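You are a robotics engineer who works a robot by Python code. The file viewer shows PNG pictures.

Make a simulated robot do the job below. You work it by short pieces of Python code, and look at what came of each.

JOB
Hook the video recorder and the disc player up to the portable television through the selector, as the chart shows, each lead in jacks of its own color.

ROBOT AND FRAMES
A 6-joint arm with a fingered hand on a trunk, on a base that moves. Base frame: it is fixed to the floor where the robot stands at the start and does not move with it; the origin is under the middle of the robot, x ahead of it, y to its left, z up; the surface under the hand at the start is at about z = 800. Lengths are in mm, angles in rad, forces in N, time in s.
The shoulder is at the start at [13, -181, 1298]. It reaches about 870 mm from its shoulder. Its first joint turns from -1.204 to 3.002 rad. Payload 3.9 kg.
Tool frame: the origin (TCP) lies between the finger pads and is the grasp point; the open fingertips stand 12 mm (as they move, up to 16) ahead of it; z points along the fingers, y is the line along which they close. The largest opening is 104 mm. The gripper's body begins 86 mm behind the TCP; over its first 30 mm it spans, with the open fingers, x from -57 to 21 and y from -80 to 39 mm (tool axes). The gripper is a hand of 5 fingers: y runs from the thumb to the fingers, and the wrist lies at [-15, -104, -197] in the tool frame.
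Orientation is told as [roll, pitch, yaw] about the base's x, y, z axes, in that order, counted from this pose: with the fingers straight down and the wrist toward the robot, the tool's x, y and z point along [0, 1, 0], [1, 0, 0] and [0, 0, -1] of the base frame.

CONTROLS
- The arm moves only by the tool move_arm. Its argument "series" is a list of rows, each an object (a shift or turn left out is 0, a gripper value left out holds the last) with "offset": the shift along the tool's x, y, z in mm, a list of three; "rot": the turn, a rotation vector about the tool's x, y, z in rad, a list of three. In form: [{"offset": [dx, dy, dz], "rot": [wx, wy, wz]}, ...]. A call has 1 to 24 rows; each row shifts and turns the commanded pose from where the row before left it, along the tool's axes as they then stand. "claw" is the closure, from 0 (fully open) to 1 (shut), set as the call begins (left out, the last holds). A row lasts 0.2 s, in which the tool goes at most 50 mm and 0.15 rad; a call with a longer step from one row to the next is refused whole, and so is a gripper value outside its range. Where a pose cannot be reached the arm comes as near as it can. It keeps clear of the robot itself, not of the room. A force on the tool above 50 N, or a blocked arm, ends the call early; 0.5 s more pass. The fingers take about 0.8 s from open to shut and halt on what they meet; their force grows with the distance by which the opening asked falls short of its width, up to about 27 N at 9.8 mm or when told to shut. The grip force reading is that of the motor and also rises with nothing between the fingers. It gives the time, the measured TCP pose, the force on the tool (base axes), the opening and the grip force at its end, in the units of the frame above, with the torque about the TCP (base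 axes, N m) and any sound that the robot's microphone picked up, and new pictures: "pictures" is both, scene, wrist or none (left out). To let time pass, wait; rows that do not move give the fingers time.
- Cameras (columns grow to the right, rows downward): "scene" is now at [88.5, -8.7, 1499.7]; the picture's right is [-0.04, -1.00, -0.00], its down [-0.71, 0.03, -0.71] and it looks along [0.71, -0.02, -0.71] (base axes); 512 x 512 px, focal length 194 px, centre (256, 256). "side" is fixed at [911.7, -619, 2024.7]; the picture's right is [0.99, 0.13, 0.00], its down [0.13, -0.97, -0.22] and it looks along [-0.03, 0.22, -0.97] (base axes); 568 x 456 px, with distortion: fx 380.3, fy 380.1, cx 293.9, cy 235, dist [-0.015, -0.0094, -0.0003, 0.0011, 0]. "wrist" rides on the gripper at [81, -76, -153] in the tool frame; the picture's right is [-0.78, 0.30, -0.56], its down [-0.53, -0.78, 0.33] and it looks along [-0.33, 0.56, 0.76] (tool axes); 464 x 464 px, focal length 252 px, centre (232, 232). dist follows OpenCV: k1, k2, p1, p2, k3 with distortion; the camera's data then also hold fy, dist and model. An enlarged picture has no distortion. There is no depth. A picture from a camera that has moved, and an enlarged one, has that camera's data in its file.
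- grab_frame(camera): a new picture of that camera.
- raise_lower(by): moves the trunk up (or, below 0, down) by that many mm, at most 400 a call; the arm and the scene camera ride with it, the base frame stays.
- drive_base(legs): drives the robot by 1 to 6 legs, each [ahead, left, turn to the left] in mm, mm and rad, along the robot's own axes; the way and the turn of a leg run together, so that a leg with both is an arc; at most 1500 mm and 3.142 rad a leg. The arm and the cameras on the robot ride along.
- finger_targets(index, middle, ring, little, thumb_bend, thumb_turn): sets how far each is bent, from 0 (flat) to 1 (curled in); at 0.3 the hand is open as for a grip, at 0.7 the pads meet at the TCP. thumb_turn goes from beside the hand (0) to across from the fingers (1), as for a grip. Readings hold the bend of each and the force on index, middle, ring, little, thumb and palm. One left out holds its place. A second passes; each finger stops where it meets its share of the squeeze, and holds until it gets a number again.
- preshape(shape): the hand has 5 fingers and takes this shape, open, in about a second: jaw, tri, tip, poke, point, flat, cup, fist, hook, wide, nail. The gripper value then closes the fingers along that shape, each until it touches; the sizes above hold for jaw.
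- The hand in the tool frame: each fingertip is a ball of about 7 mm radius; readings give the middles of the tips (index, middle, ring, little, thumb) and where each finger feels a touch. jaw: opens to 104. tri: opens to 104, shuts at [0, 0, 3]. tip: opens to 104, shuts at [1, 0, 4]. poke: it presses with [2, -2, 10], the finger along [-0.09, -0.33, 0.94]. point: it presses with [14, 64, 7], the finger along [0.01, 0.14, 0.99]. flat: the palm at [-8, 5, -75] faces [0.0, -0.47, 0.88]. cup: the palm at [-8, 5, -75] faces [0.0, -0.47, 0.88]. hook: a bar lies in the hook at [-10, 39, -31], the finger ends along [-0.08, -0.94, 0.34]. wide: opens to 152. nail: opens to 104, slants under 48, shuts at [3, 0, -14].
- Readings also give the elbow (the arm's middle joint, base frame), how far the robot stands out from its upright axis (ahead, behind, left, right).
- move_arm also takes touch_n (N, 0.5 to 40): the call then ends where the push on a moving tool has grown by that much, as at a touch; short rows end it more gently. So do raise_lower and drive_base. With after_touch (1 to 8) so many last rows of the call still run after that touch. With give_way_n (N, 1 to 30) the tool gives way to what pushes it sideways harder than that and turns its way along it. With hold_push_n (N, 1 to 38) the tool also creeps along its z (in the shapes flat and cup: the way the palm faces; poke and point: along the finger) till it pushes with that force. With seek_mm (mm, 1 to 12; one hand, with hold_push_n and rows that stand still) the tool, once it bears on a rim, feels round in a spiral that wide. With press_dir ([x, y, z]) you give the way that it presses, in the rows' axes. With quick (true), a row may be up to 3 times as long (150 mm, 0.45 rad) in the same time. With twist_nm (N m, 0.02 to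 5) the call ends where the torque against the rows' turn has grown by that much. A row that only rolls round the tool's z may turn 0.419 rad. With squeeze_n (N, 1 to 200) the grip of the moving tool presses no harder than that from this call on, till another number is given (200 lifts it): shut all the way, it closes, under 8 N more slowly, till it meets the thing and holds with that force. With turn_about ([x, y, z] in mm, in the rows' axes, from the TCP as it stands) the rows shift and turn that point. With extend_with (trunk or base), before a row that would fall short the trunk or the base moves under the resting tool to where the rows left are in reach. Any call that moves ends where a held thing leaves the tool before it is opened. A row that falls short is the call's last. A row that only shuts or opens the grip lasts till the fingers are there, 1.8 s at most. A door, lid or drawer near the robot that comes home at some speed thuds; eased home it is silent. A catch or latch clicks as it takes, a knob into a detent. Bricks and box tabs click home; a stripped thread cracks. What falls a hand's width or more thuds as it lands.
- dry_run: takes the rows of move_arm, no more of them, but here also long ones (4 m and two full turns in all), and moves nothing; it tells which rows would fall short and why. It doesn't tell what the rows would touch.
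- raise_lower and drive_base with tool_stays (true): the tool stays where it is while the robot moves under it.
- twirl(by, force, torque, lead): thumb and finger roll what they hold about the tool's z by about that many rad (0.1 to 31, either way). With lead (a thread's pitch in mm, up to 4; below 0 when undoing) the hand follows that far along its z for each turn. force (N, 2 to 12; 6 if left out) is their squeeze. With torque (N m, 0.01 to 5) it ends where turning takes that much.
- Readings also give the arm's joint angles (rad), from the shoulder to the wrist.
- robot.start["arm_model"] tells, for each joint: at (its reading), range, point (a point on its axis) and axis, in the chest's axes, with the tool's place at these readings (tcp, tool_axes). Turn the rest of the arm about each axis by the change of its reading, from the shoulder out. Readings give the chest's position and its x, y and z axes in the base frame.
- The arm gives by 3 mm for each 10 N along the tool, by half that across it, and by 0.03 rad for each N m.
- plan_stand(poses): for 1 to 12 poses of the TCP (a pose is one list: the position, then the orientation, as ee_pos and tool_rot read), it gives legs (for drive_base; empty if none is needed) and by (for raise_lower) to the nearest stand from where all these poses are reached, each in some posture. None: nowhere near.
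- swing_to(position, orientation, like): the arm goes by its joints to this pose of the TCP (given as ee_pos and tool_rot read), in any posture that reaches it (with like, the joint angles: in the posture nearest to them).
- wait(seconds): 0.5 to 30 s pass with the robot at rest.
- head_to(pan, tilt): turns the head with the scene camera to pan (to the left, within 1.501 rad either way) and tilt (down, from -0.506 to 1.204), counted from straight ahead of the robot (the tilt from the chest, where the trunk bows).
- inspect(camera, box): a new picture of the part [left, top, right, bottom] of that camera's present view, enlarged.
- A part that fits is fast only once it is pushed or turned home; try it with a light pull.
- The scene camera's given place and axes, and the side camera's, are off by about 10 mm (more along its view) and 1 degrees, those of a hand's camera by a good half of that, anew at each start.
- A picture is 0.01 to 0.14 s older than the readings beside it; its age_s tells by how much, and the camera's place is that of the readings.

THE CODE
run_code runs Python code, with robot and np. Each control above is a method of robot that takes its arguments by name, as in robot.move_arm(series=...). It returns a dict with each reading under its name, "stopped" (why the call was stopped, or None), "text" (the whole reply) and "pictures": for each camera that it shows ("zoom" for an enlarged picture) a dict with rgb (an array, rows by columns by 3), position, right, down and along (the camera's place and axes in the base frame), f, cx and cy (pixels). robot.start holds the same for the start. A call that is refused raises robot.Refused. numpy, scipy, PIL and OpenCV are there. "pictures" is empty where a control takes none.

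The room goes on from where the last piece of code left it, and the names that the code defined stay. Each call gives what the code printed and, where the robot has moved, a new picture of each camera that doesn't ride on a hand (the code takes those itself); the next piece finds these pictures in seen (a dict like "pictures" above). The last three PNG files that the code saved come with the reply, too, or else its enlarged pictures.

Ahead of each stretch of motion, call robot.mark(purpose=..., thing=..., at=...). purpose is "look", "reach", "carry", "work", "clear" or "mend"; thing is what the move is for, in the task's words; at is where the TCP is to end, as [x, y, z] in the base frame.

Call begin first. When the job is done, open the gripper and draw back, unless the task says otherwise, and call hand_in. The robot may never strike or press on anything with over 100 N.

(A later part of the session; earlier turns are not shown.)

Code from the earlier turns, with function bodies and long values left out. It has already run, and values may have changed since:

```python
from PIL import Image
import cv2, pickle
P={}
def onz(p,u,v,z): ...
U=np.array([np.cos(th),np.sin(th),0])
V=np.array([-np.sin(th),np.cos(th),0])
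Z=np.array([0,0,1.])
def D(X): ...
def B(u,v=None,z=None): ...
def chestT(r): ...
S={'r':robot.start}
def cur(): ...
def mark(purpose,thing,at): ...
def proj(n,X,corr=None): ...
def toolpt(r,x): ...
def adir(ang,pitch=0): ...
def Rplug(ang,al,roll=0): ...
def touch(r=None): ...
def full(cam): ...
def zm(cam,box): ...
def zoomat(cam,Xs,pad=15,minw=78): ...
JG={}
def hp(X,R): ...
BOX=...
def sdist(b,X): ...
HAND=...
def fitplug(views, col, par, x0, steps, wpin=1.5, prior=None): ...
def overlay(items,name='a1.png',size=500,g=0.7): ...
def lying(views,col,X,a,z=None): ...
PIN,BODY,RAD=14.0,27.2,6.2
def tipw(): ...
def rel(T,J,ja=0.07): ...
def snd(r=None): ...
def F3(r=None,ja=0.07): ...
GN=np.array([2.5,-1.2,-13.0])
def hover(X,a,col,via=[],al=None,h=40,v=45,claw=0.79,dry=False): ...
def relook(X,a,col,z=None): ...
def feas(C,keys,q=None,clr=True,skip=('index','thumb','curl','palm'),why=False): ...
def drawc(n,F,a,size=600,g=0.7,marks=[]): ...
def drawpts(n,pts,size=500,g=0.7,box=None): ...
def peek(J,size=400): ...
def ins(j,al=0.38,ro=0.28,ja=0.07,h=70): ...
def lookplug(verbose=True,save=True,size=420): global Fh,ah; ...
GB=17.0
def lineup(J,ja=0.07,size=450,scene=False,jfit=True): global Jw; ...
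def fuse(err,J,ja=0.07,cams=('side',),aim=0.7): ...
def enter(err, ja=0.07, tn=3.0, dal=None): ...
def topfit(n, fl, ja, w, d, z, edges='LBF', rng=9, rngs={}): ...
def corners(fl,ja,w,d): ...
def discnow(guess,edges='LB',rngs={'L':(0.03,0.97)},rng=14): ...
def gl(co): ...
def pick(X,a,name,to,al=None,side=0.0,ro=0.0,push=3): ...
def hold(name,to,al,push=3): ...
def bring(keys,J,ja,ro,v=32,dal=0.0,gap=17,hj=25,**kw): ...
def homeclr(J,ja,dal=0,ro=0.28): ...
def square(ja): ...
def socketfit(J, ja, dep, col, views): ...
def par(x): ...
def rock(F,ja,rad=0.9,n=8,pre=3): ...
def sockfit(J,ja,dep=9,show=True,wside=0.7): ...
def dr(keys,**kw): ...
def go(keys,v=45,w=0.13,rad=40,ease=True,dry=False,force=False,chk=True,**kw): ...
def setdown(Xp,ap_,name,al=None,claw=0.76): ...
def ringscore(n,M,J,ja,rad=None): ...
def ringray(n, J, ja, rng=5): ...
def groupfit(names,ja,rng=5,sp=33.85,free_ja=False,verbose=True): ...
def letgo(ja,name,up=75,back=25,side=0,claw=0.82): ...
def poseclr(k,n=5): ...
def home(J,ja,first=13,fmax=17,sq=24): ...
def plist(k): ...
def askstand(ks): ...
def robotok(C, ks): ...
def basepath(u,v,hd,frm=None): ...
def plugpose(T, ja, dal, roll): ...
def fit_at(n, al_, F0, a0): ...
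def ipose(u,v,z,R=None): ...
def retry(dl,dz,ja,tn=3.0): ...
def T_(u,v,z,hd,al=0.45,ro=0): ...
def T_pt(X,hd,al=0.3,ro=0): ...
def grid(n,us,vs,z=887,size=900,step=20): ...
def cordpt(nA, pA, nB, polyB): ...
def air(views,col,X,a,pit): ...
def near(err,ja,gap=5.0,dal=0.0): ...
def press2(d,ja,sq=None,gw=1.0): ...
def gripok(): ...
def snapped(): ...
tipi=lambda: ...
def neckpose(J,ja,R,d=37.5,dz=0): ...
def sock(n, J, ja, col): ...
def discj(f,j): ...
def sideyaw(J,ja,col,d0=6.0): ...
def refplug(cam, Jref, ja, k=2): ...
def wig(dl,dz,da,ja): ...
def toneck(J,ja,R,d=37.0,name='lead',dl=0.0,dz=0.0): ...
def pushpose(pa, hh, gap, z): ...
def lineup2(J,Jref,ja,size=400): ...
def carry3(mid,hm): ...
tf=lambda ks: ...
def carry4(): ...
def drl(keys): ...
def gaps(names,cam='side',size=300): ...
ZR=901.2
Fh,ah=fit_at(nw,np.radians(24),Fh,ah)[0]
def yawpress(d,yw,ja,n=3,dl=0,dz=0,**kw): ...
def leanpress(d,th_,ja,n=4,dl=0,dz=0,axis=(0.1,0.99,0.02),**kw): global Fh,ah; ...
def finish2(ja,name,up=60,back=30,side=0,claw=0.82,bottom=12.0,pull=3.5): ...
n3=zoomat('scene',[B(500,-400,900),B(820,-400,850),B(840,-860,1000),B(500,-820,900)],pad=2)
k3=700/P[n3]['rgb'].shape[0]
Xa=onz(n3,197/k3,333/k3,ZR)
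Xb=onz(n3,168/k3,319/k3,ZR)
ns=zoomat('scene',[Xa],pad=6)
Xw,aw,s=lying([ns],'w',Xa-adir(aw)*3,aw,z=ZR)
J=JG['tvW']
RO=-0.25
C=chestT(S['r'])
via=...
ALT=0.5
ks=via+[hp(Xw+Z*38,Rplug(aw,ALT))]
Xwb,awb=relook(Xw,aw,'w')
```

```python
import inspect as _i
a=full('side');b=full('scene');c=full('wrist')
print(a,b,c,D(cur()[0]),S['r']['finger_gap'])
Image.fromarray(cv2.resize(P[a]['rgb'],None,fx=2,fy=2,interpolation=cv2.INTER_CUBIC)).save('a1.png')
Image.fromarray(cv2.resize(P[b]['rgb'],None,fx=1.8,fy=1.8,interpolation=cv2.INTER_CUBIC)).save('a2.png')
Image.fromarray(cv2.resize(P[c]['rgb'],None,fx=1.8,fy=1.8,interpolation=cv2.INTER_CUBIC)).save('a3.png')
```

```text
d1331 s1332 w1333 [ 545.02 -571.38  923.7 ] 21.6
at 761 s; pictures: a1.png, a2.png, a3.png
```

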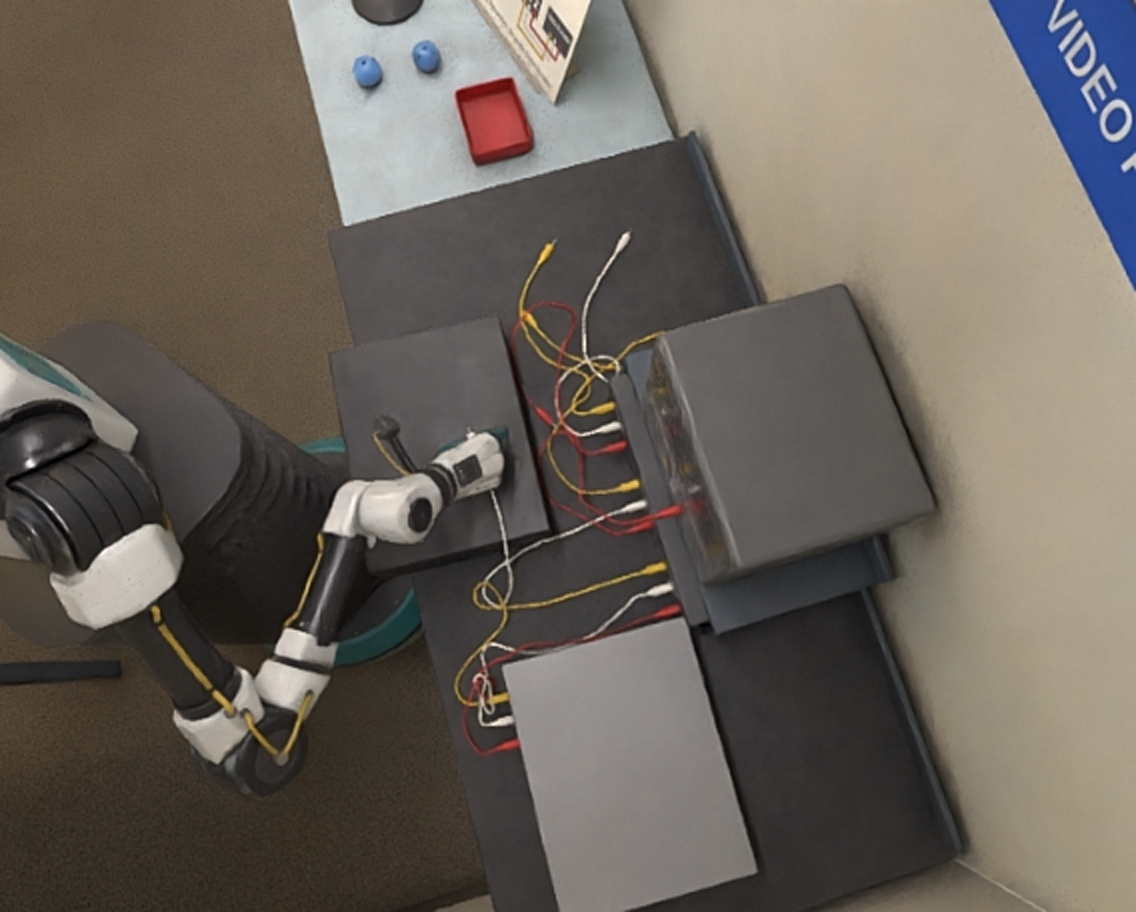

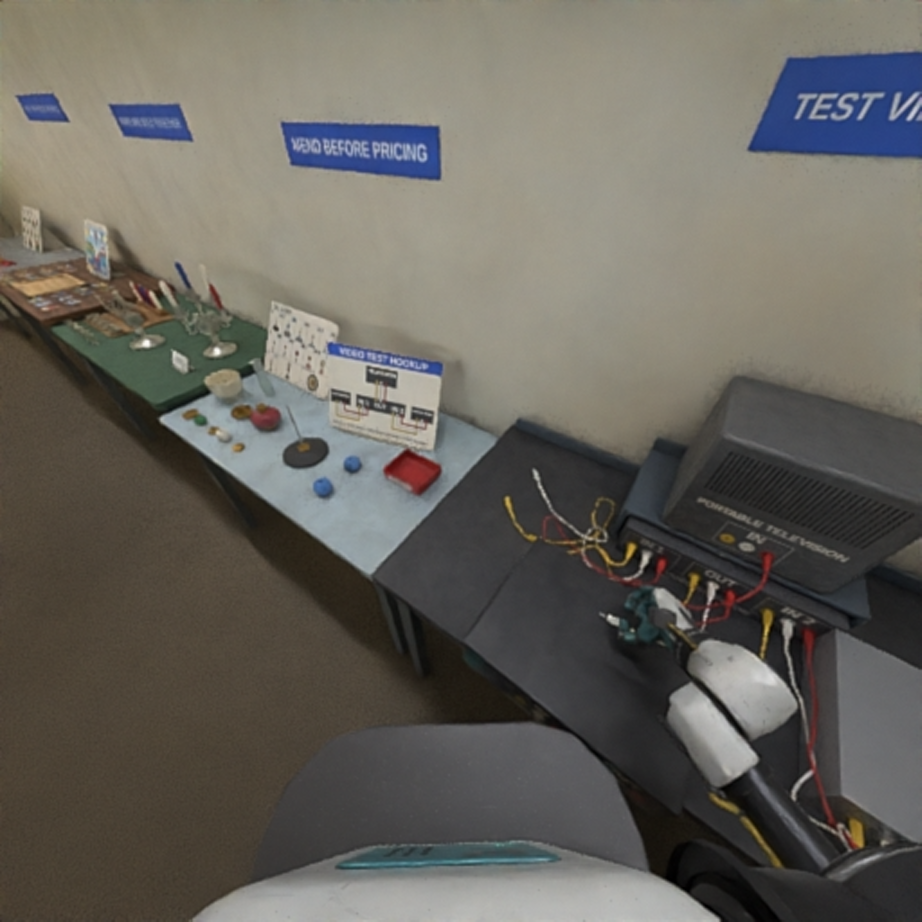

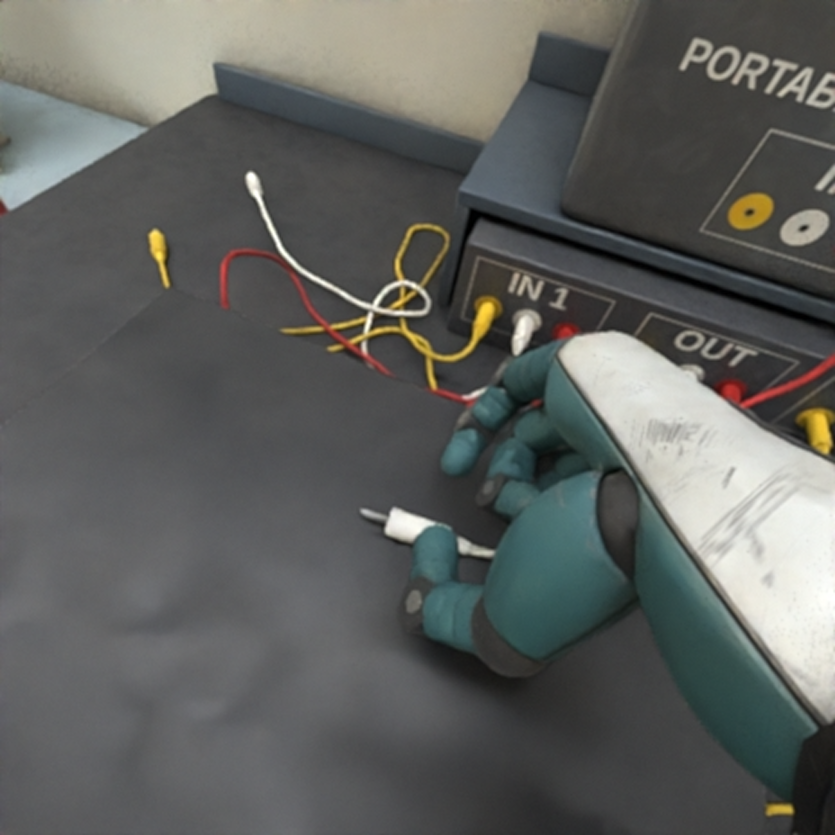

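```python
Xwb,awb=relook(Xwb,awb,'white' if 'white' in COL else 'W') if 'COL' in globals() else (Xwb,awb)
print(D(Xwb),np.degrees(awb),ALT,RO,D(J))
```

```text
[ 543.79 -573.78  901.2 ] 96.62524364761664 0.5 -0.25 [ 813.3 -712.1  954. ]
at 761 s; pictures: none, as the robot has not moved
```

```python
X1,a1=relook(Xwb,awb,'W')
print(rel(toolpt(S['r'],GN),Xwb,awb), np.degrees(np.arctan2(*D(cur()[1][:,0]+B(0,0,0))[[1,0]])))
ja=0.07;J=JG['tvW']
R=Rplug(ja,ALT,RO)
ks=[hp(Xwb+Z*45,Rplug(awb,ALT)),T_(620,-620,985,45,ALT,RO/2),hp(J-adir(ja)*(45+GB+PIN)+Z*10,R)]
go(ks,dry=True);print(GB,PIN)
```

```text
plug [ 543.8 -573.7  901.2] 96.9 shift [ 0.1 -0.   0. ] score 243
[-1.83 -0.28 35.1 ] 96.95254860524835
  robot: ok
n 14 err 0 margin 0.25 maxdq 0.14 end [ 0.12  0.4   0.    1.48 -0.61 -1.7   2.18] | clear []
  min cone 0.23
17.0 14.0
at 761 s; pictures: scene, side, a1.png
```

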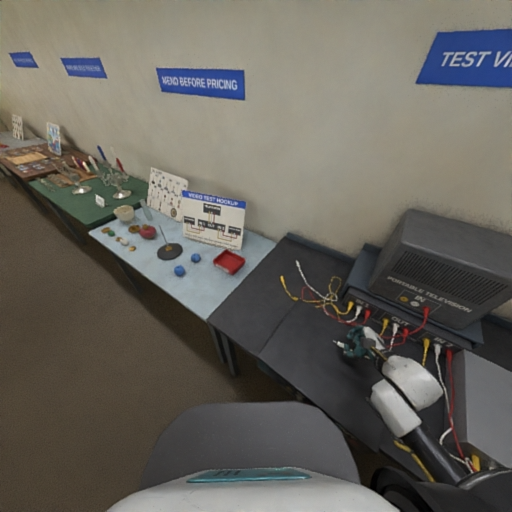

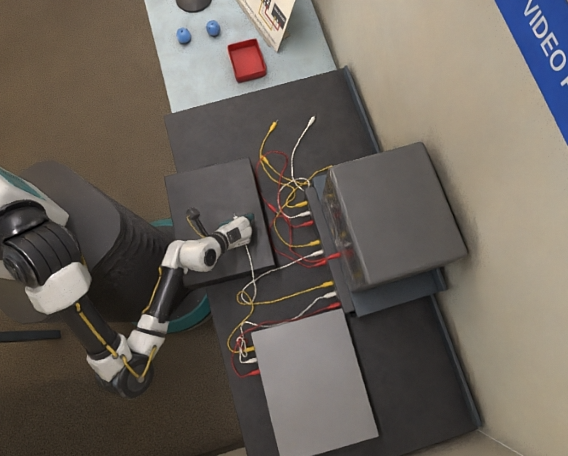

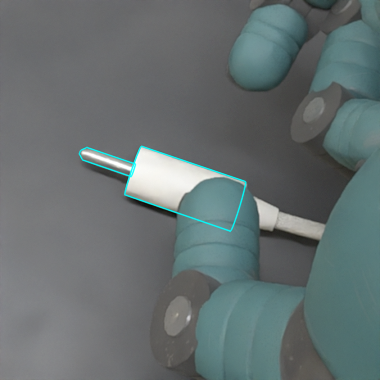

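```python
n=zm('side',[215,235,345,340]);Image.fromarray(drawpts(n,[],800)).save('a1.png')
n2=zoomat('scene',[B(500,-790,810),B(700,-700,830)],pad=25);Image.fromarray(drawpts(n2,[],800)).save('a2.png')
```

```text
at 761 s; pictures: a1.png, a2.png
```

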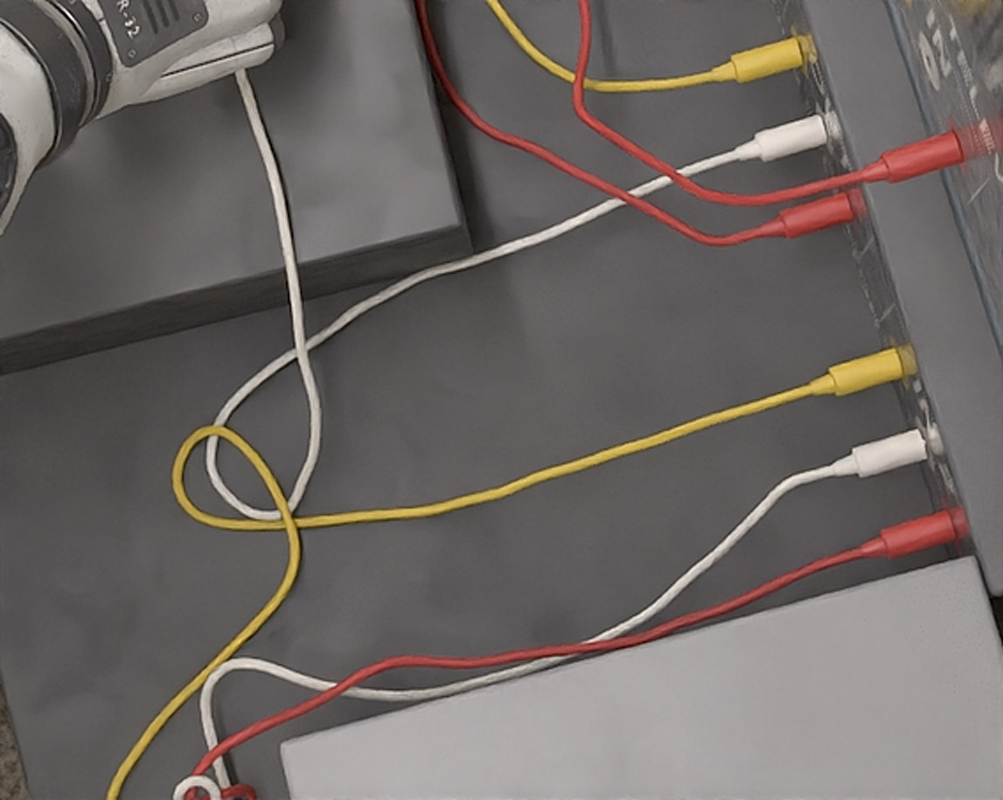

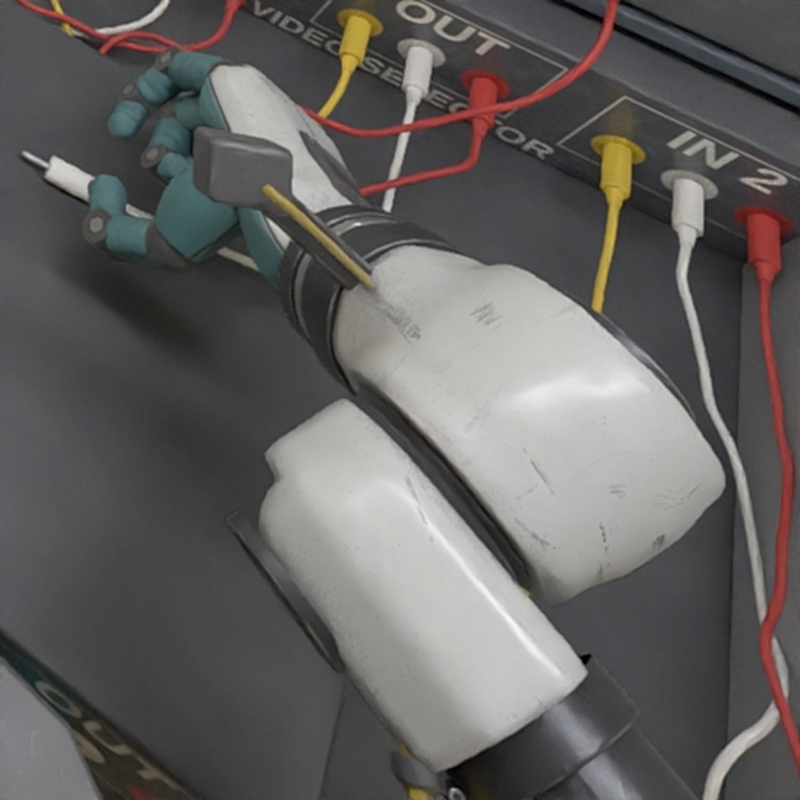

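```python
to=J-adir(ja)*45
mark('reach','white lead',Xwb)
ok=pick(Xwb-adir(awb)*1.5,awb+np.radians(3),'white lead',to,al=ALT);print(ok)
```

```text
down G [ 544.1 -574.   902.1] [ 1.2 -0.4  0.9] [0.5, -1.2, 3.0] ['touch: [[-3.0, 16.9, -6.8], -, -, -, [-1.1, -22.5, -6.6]]']
shut G [ 543.8 -574.8  901.6] gap 7.5 [4.3, 0.1, 0.0, 0.0, 3.3, 0.1] ['touch: [[2.2, 6.8, -12.4], -, -, -, [1.6, -8.3, -12.5]]'] [-0.2, 0.6, 2.4]
lifted [7.9, 0.1, 0.0, 0.0, 7.9, 0.1] ['touch: [[2.8, 3.8, -11.7], -, -, -, [2.7, -8.2, -13.5]]']
held [22.1]: ahead 17.3 off [-1.3  0.5  2.9] al 24.6 yaw -3.6
True
at 765 s; pictures: scene, side, a1.png
```

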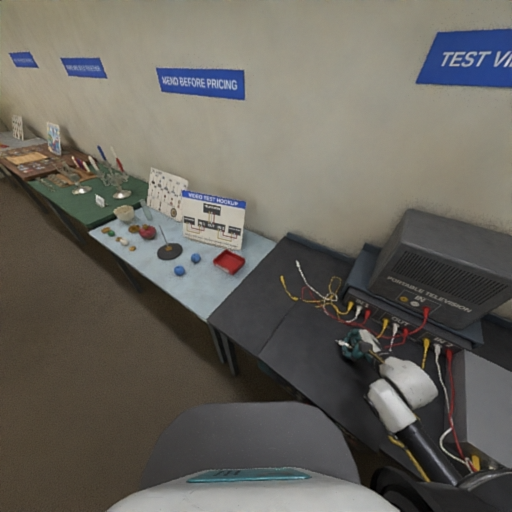

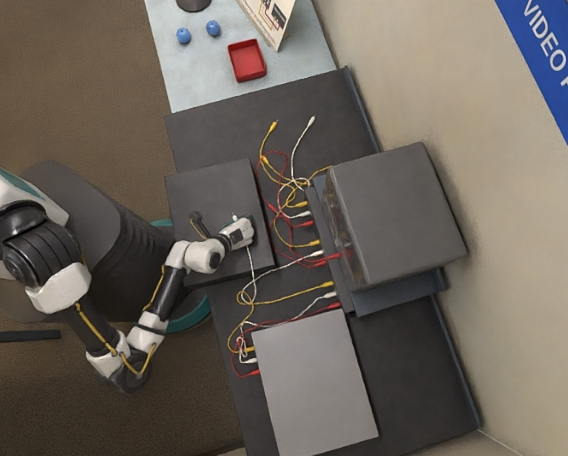

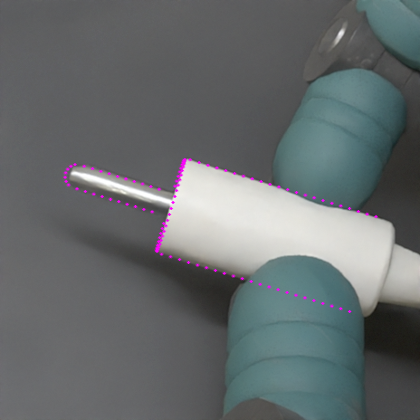

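```python
for ro in (-0.3,-0.25,-0.15,0,0.15):
  for dal in (0,0.06,0.12):
    print(ro,dal,homeclr(J,ja+0.03,dal,ro))
k=plugpose(J-adir(ja)*45+Z*8,ja+0.03,0.10,RO)
ks=[hp(Xwb+Z*50+adir(0.3)*15,Rplug(awb-0.1,ALT)),T_(630,-625,985,45,ALT,RO/2),k]
go(ks,dry=True)
```

```text
-0.3 0 (np.float64(0.41), [('cam-tv', -22), ('thumb-tv', 5), ('index-tv', 7)])
-0.3 0.06 (np.float64(0.43), [('cam-tv', -15), ('thumb-tv', 5), ('index-tv', 8)])
-0.3 0.12 (np.float64(0.46), [('cam-tv', -7), ('thumb-tv', 5), ('index-tv', 9)])
-0.25 0 (np.float64(0.4), [('cam-tv', -22), ('thumb-tv', 5), ('index-tv', 7)])
-0.25 0.06 (np.float64(0.43), [('cam-tv', -14), ('thumb-tv', 5), ('index-tv', 8)])
-0.25 0.12 (np.float64(0.46), [('cam-tv', -6), ('thumb-tv', 5), ('index-tv', 9)])
-0.15 0 (np.float64(0.39), [('cam-tv', -22), ('thumb-tv', 5), ('index-tv', 7)])
-0.15 0.06 (np.float64(0.42), [('cam-tv', -13), ('thumb-tv', 5), ('index-tv', 8)])
-0.15 0.12 (np.float64(0.45), [('cam-tv', -4), ('thumb-tv', 6), ('index-tv', 9)])
0 0 (np.float64(0.37), [('cam-tv', -21), ('thumb-tv', 5), ('index-tv', 7)])
0 0.06 (np.float64(0.41), [('cam-tv', -11), ('thumb-tv', 5), ('index-tv', 8)])
0 0.12 (np.float64(0.45), [('cam-tv', -2), ('thumb-tv', 6), ('index-tv', 9)])
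0.15 0 (np.float64(0.38), [('cam-tv', -20), ('thumb-tv', 5), ('index-tv', 7)])
0.15 0.06 (np.float64(0.42), [('cam-tv', -10), ('thumb-tv', 6), ('index-tv', 8)])
0.15 0.12 (np.float64(0.47), [('cam-tv', 0), ('thumb-tv', 7), ('index-tv', 8)])
  robot: ok
n 15 err 0 margin 0.26 maxdq 0.14 end [ 0.14  0.39  0.    1.45 -0.64 -1.71  2.23] | clear [('plug-rec', 29, 0)]
  min cone 0.27
at 765 s; pictures: scene, side
```

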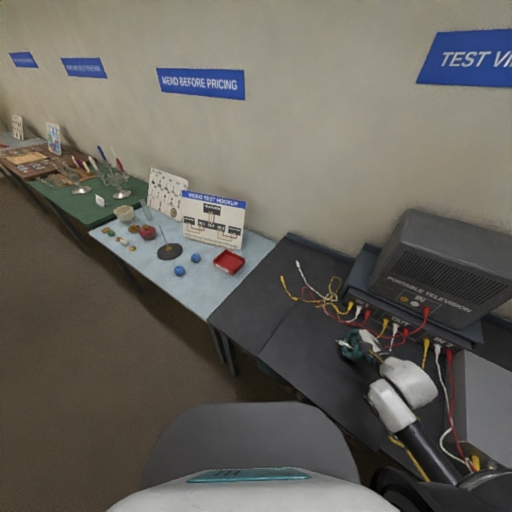

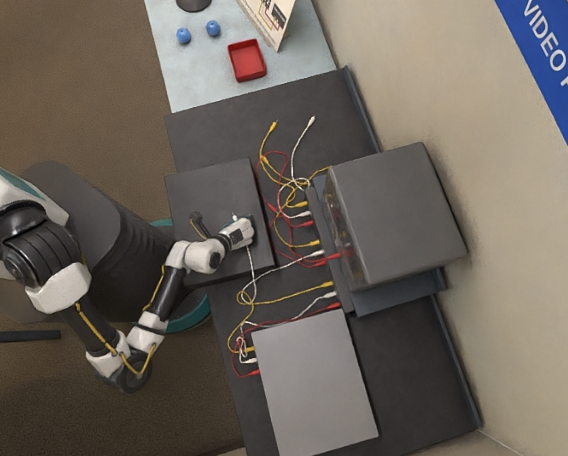

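```python
print(D(BOX['tv']['o']),sdist(BOX['tv'],J[None]),sdist(BOX['tv'],JG['tvR'][None]))
n=zoomat('scene',[B(811,-600,1170),B(811,-900,912),B(811,-560,912)],pad=20);Image.fromarray(drawpts(n,[],800)).save('a1.png')
```

```text
[ 803. -567.    0.] [-0.42] [-0.48]
at 765 s; pictures: a1.png
```

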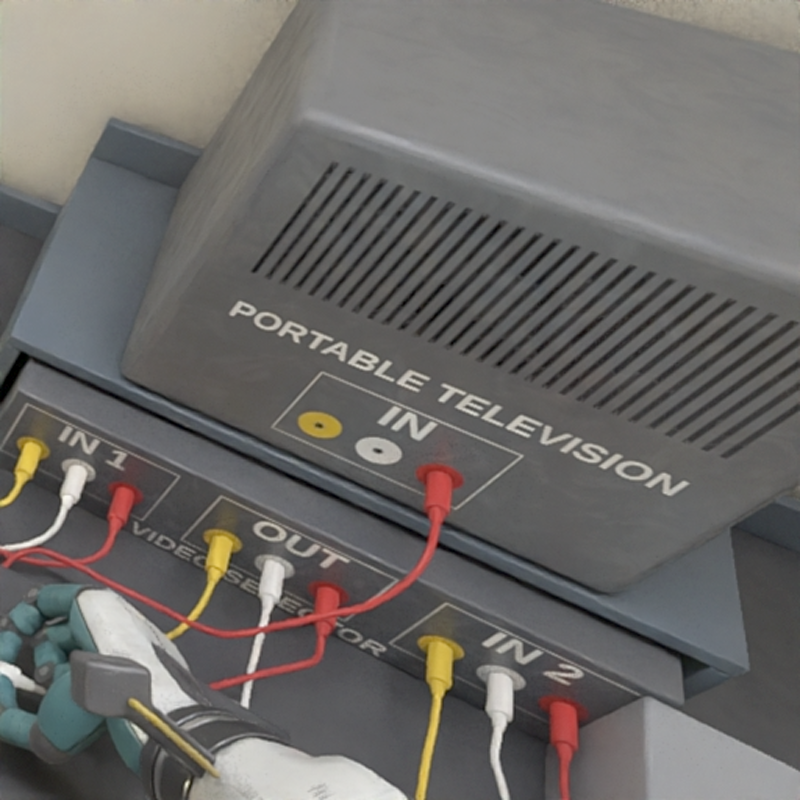

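```python
print(HAND)
mark('carry','white lead',k[0])
r=go(ks,v=32,w=0.12,rad=30);print(r['finger forces'],r['force'],snd())
nw=lookplug(save=False);print(rel(tipw(),J,ja).round(1),rel(cur()[1]@ah,0,ja).round(2))
n=full('wrist');Image.fromarray(np.hstack([drawc(nw,cur()[0]+cur()[1]@Fh,cur()[1]@ah,600),drawpts(n,proj(n,[J,tipw()]),600)])).save('a1.png')
```

```text
{'cam': ([[81, -76, -153]], 19), 'strut': ([[50, -74, -153], [20, -72, -153]], 14), 'palm': ([[-44, 25, -72], [-44, 10, -95], [-44, -20, -120], [-44, -45, -135], [-20, 25, -72], [-20, 10, -95], [-20, -20, -120], [-20, -45, -135], [7, 25, -72], [7, 10, -95], [7, -20, -120], [7, -45, -135]], 14), 'thumb': ([[8, -45, -85], [4, -46, -56], [3, -39, -27]], 12), 'curl': ([[-9, 19, -30], [-9, -5, -39], [-26, 17, -36], [-26, -6, -45], [-42, 14, -46], [-40, -6, -54]], 10), 'index': ([[7, 32, -39], [4, 24, -24]], 9)}
[8.3, 0.0, 0.0, 0.0, 8.2, 0.1] [0.4, 0.2, -0.5] []
held [25.5]: ahead 17.5 off [-1.2 -2.7  2.9] al 22.8 yaw -0.3
[-45.9   2.5   7.9] [ 0.99 -0.01  0.12]
at 769 s; pictures: scene, side, a1.png
```

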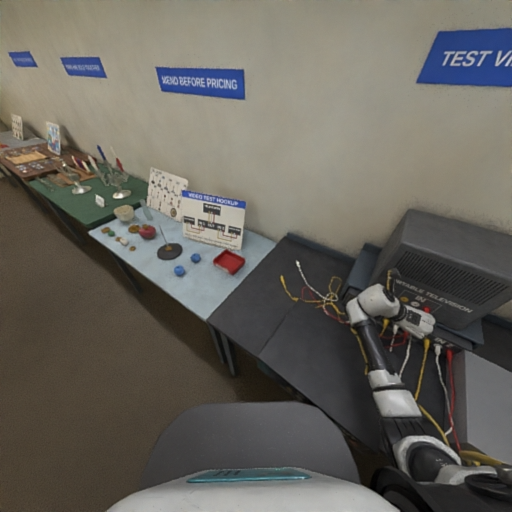

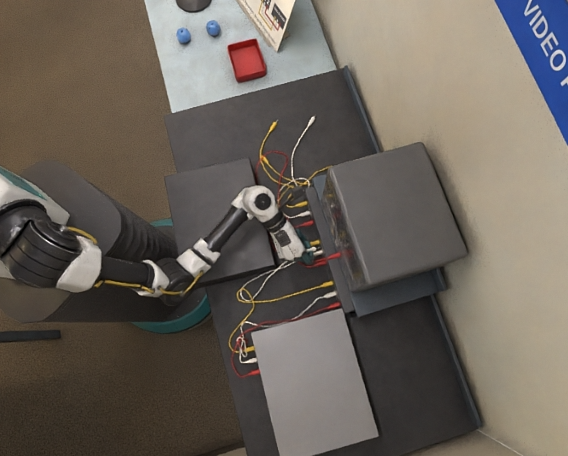

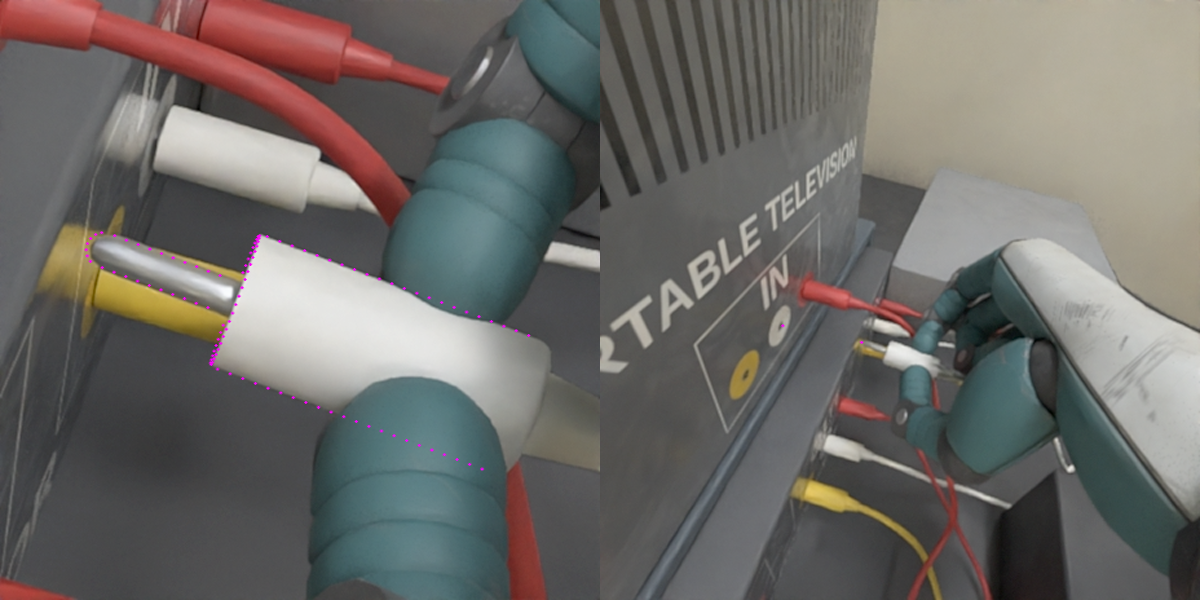

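```python
k=plugpose(J-adir(ja)*10+Z*0.5,ja+0.02,0.13,-0.22);print(poseclr(k))
mark('carry','white lead',k[0])
r=go([k],v=15,w=0.1,force=True);print(r['force'],touch())
err=lineup(J,ja,scene=True,size=380);e2=fuse(err,J,ja)
```

```text
(np.float64(0.4), [('plug-tv', 8), ('cam-tv', 23), ('thumb-tv', 35), ('index-tv', 36), ('plug-riser', 36)])
[0.5, -0.7, 0.1] ['touch: [[4.1, 3.5, -10.9], -, -, -, [3.9, -8.2, -10.4]]']
held [22.9]: ahead 18.4 off [-1.3 -1.1  2.9] al 23.7 yaw -2.2
jack by wrist [0.2 0.  0. ] tip rel [-8.1  0.1 -1.9] axis [0.99 0.05 0.1 ] [9.5, 0.1, 0.0, 0.0, 9.4, 0.0] ['touch: [[4.1, 3.5, -10.9], -, -, -, [3.9, -8.2, -10.4]]']
side normal [-0.99 -0.15] shifts [-0.2 -0.3 -0.2] along -0.7 score 20.4
fused [-8.1  0.2 -1.9]
at 771 s; pictures: scene, side, a1.png
```

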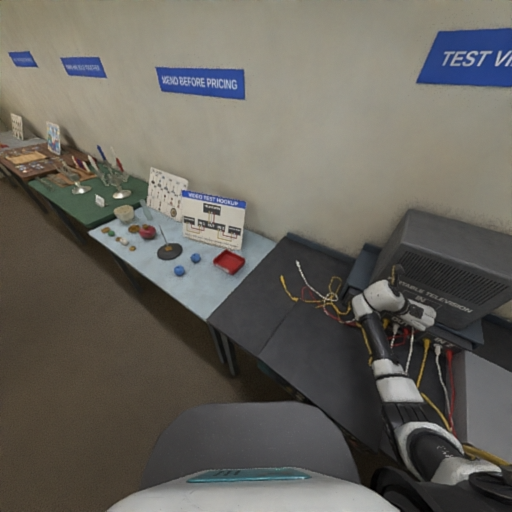

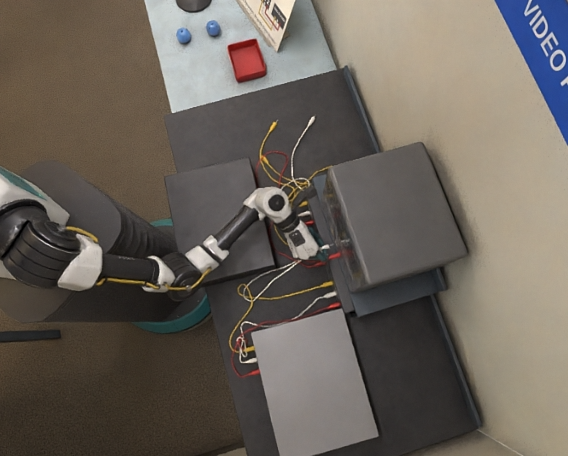

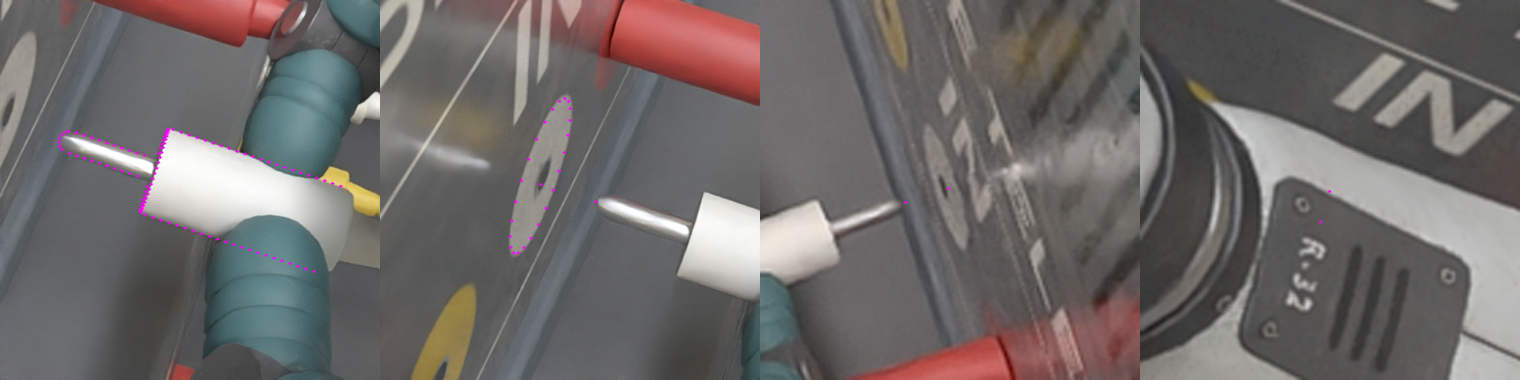

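```python
mark('work','white lead',cur()[0]+adir(ja)*22)
d=enter(e2,ja,3.0,None);print(poseclr(cur()));peek(J,500)
```

```text
enter: stopped True moved [11.6  0.2  4.3] depth 3.5 F [-0.2  2.3  1. ] [20.3, 0.0, 0.0, 0.1, 18.7, 0.0] []
(np.float64(0.42), [('plug-tv', -5), ('cam-tv', 10), ('thumb-tv', 22), ('index-tv', 23), ('plug-riser', 33)])
at 773 s; pictures: scene, side, a1.png
```

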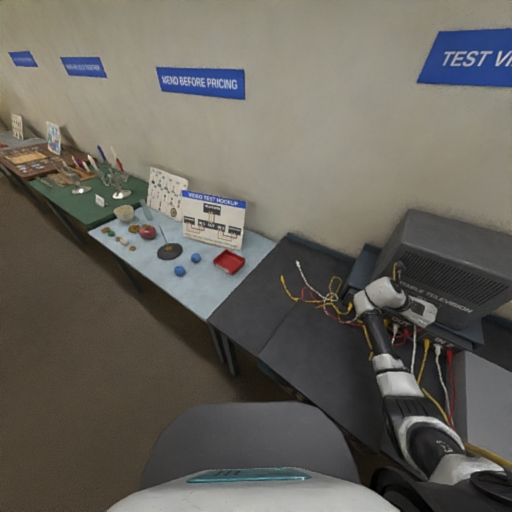

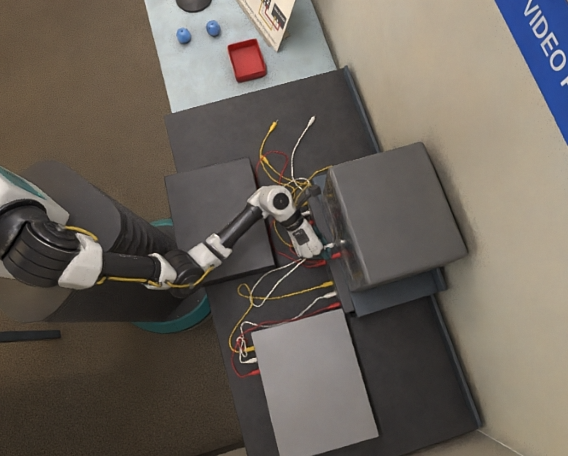

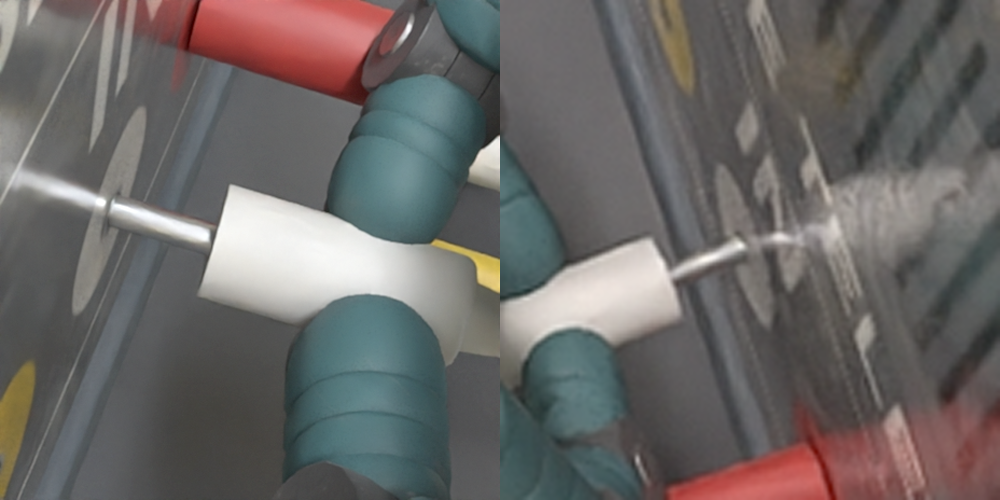

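```python
nw=lookplug(size=520);print(rel(tipw(),J,ja).round(1),rel(cur()[1]@ah,0,ja).round(3),F3(ja=ja),rel(toolpt(S['r'],GN),J,ja).round(1))
```

```text
held [22.9]: ahead 17.5 off [-1.4 -0.9  2.9] al 24.8 yaw -3.9
[2.8 0.9 1.5] [0.99 0.07 0.08] [-0.2  2.3  1. ] [-28.8  -1.5   2.4]
at 773 s; pictures: a1.png
```

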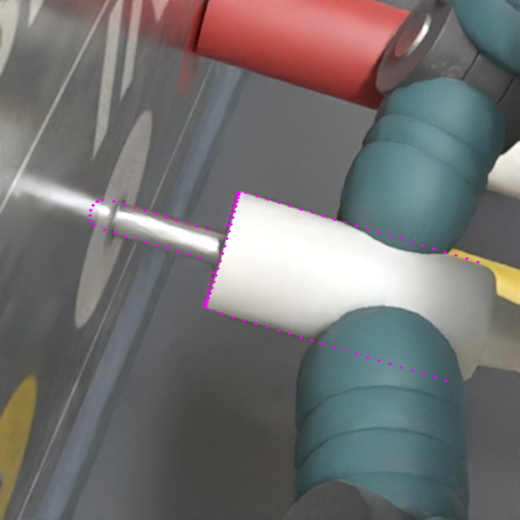

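```python
r=leanpress(3,0.055,ja,n=4,dl=2.0,dz=2.0);print(poseclr(cur()))
nw=lookplug(size=520);print(rel(tipw(),J,ja).round(1),rel(cur()[1]@ah,0,ja).round(3),F3(ja=ja),rel(toolpt(S['r'],GN),J,ja).round(1))
```

```text
leanpress moved [0.8 0.2 1.6] F [-4.   0.3 -2. ] [24.9, 0.0, 0.1, 0.0, 22.8, 0.0] [-0.07, -0.01, -0.02] []
(np.float64(0.45), [('plug-tv', -5), ('cam-tv', 18), ('thumb-tv', 22), ('index-tv', 23), ('plug-riser', 34)])
held [20.8]: ahead 17.3 off [-1.5 -2.8  3. ] al 24.5 yaw -3.1
[3.2 2.7 4.5] [0.99 0.06 0.14] [-4.   0.3 -2. ] [-28.1  -1.3   4. ]
at 774 s; pictures: scene, side, a1.png
```

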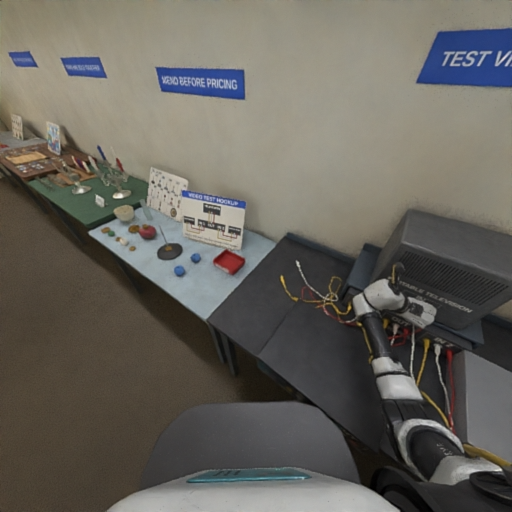

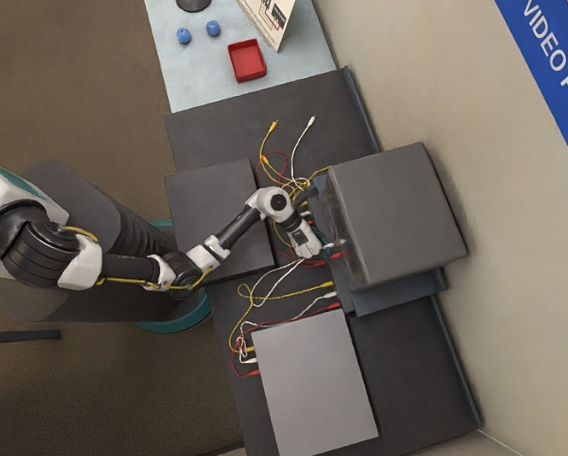

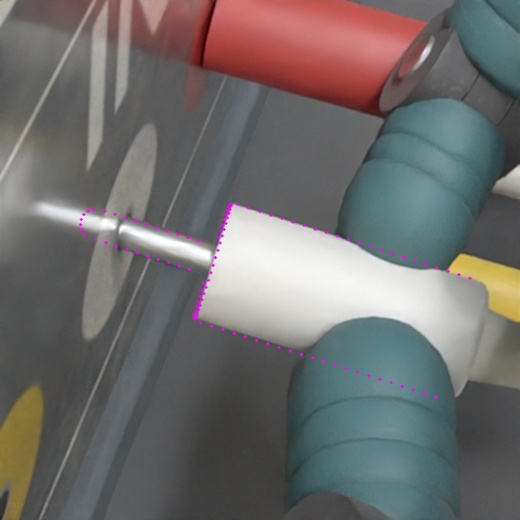

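```python
r=press2(5,ja,gw=1.0);print(poseclr(cur()),rel(toolpt(S['r'],GN),J,ja).round(1));peek(J,500)
```

```text
press: moved [ 4.6  0.9 -0.9] F [-6.   1.6 -0.5] [25.2, 0.0, 0.1, 0.0, 23.2, 0.1] [] None
(np.float64(0.47), [('plug-tv', -9), ('cam-tv', 13), ('thumb-tv', 17), ('index-tv', 19), ('curl-tv', 32)]) [-23.6  -0.4   3.1]
at 775 s; pictures: scene, side, a1.png
```

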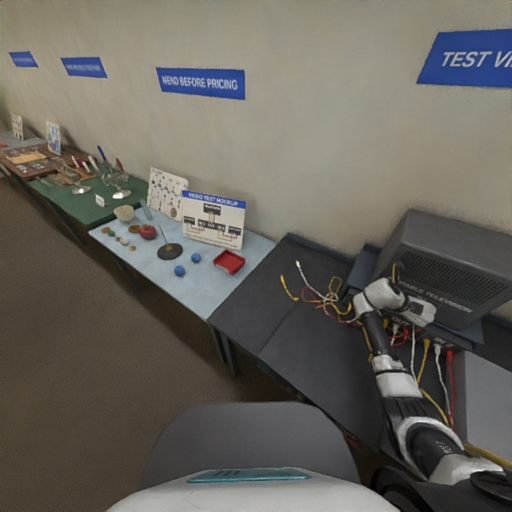

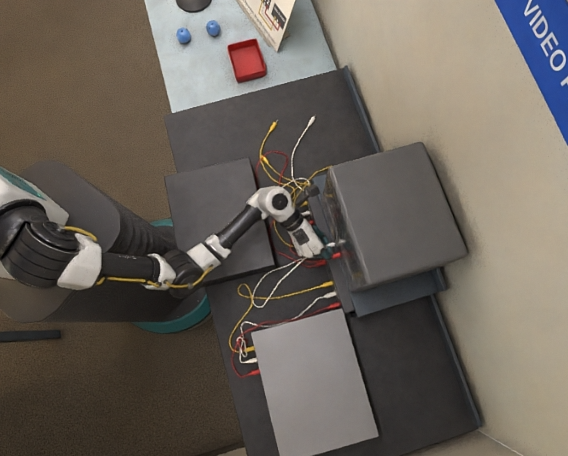

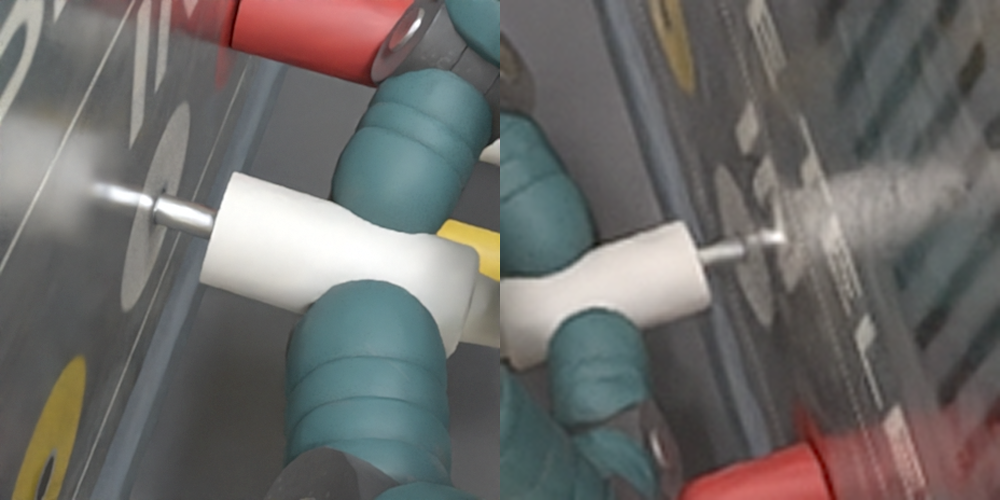

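```python
r=leanpress(6.5,0.01,ja,n=4,dl=0.5,dz=0.4,give_way_n=1.0);print(poseclr(cur()),rel(toolpt(S['r'],GN),J,ja).round(1));peek(J,500)
```

```text
leanpress moved [ 2.3 -1.3  1.3] F [-13.9   1.9   0.4] [26.0, 0.0, 0.0, 0.0, 24.9, 0.0] [0.0, -0.13, 0.05] []
(np.float64(0.48), [('plug-tv', -12), ('cam-tv', 12), ('thumb-tv', 15), ('index-tv', 17), ('curl-tv', 30)]) [-21.2  -1.8   4.4]
at 776 s; pictures: scene, side, a1.png
```

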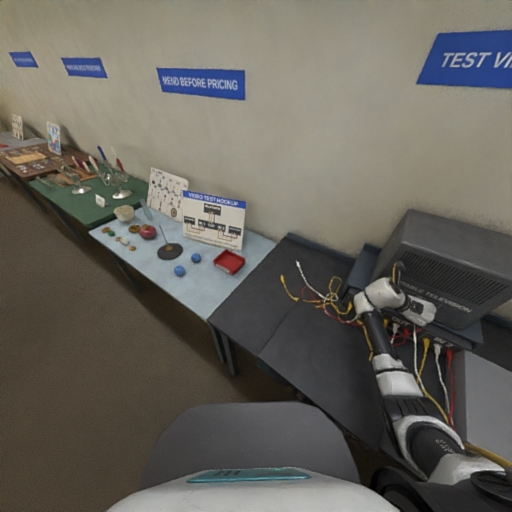

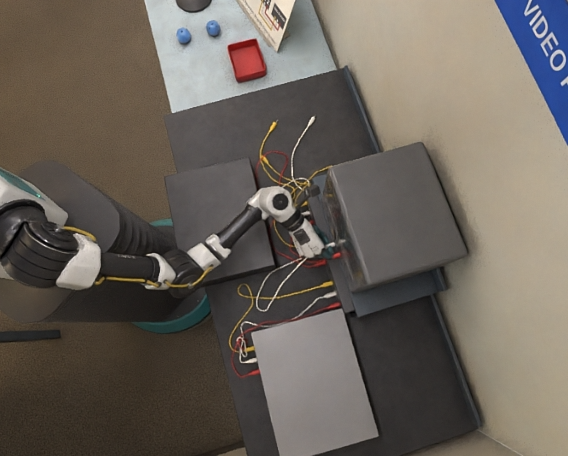

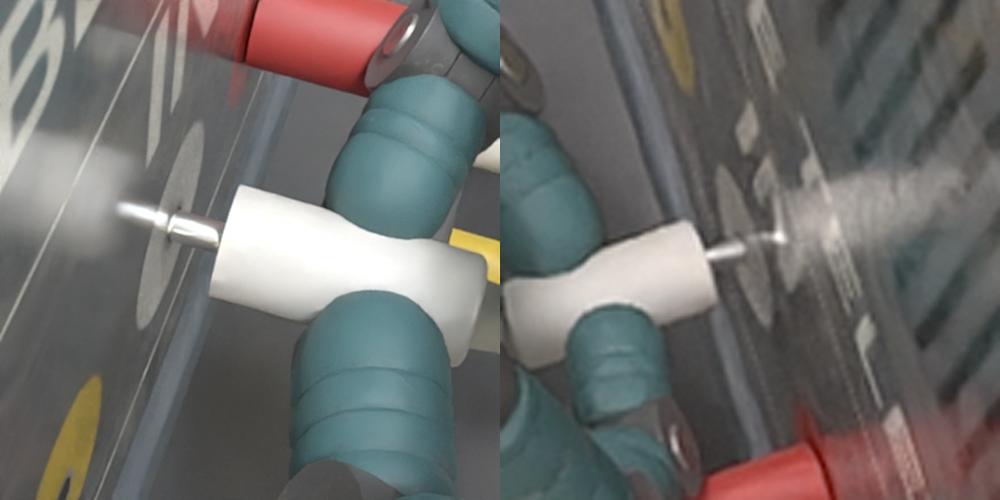

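```python
def seatfit(J,ja,col,dep,cams=('wrist','side'),size=450):
    vs=[zoomat(c,[J-adir(ja)*20],pad=22 if c=='wrist' else 5) for c in cams]
    def par(x):
        a_=adir(ja+x[1]/50)*np.cos(x[2]/50)+Z*np.sin(x[2]/50);return J-a_*(PIN-x[0])+adir(ja+np.pi/2)*x[3]+Z*x[4],a_
    x,s=fitplug(vs,col,par,[dep,0,0,0,0],[2,4,4,0.7,0.7],prior=lambda x:10*(x[3]**2+x[4]**2))
    print('depth %.1f yaw %.3f pitch %.3f off %.1f %.1f score %d'%(x[0],x[1]/50,x[2]/50,x[3],x[4],s))
    overlay([(n,[par(x),(J-adir(ja)*(PIN-x[0]),adir(ja))],[]) for n in vs],size=size);return x
x=seatfit(J,ja,'w',9,size=600)
```

```text
depth 8.2 yaw -0.033 pitch -0.116 off -0.1 0.5 score 511
at 776 s; pictures: a1.png
```

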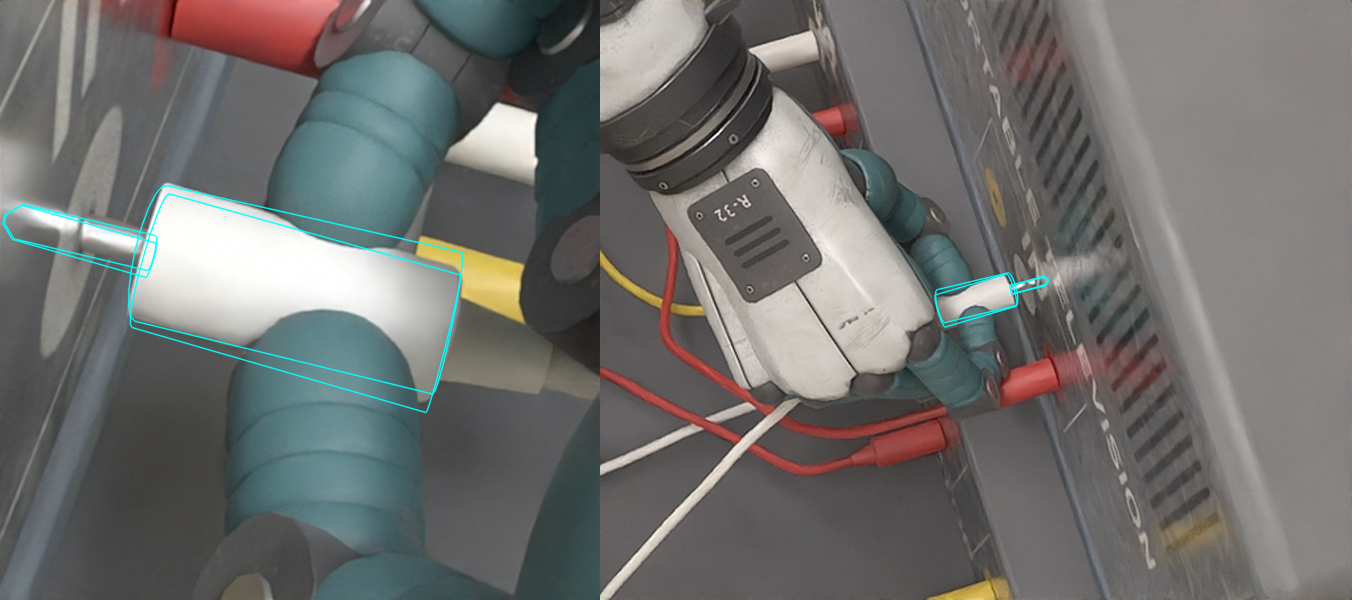

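```python
r=leanpress(0,-0.025,ja,n=3,dl=1.0,dz=1.0);print(poseclr(cur()),rel(toolpt(S['r'],GN),J,ja).round(1));peek(J,500)
```

```text
leanpress moved [1.4 0.  0.6] F [-14.3   1.9  -0.1] [24.3, 0.0, 0.0, 0.0, 25.1, 0.0] [0.04, -0.09, 0.02] []
(np.float64(0.47), [('plug-tv', -13), ('cam-tv', 8), ('thumb-tv', 13), ('index-tv', 15), ('curl-tv', 28)]) [-19.8  -1.7   5. ]
at 777 s; pictures: scene, side, a1.png
```

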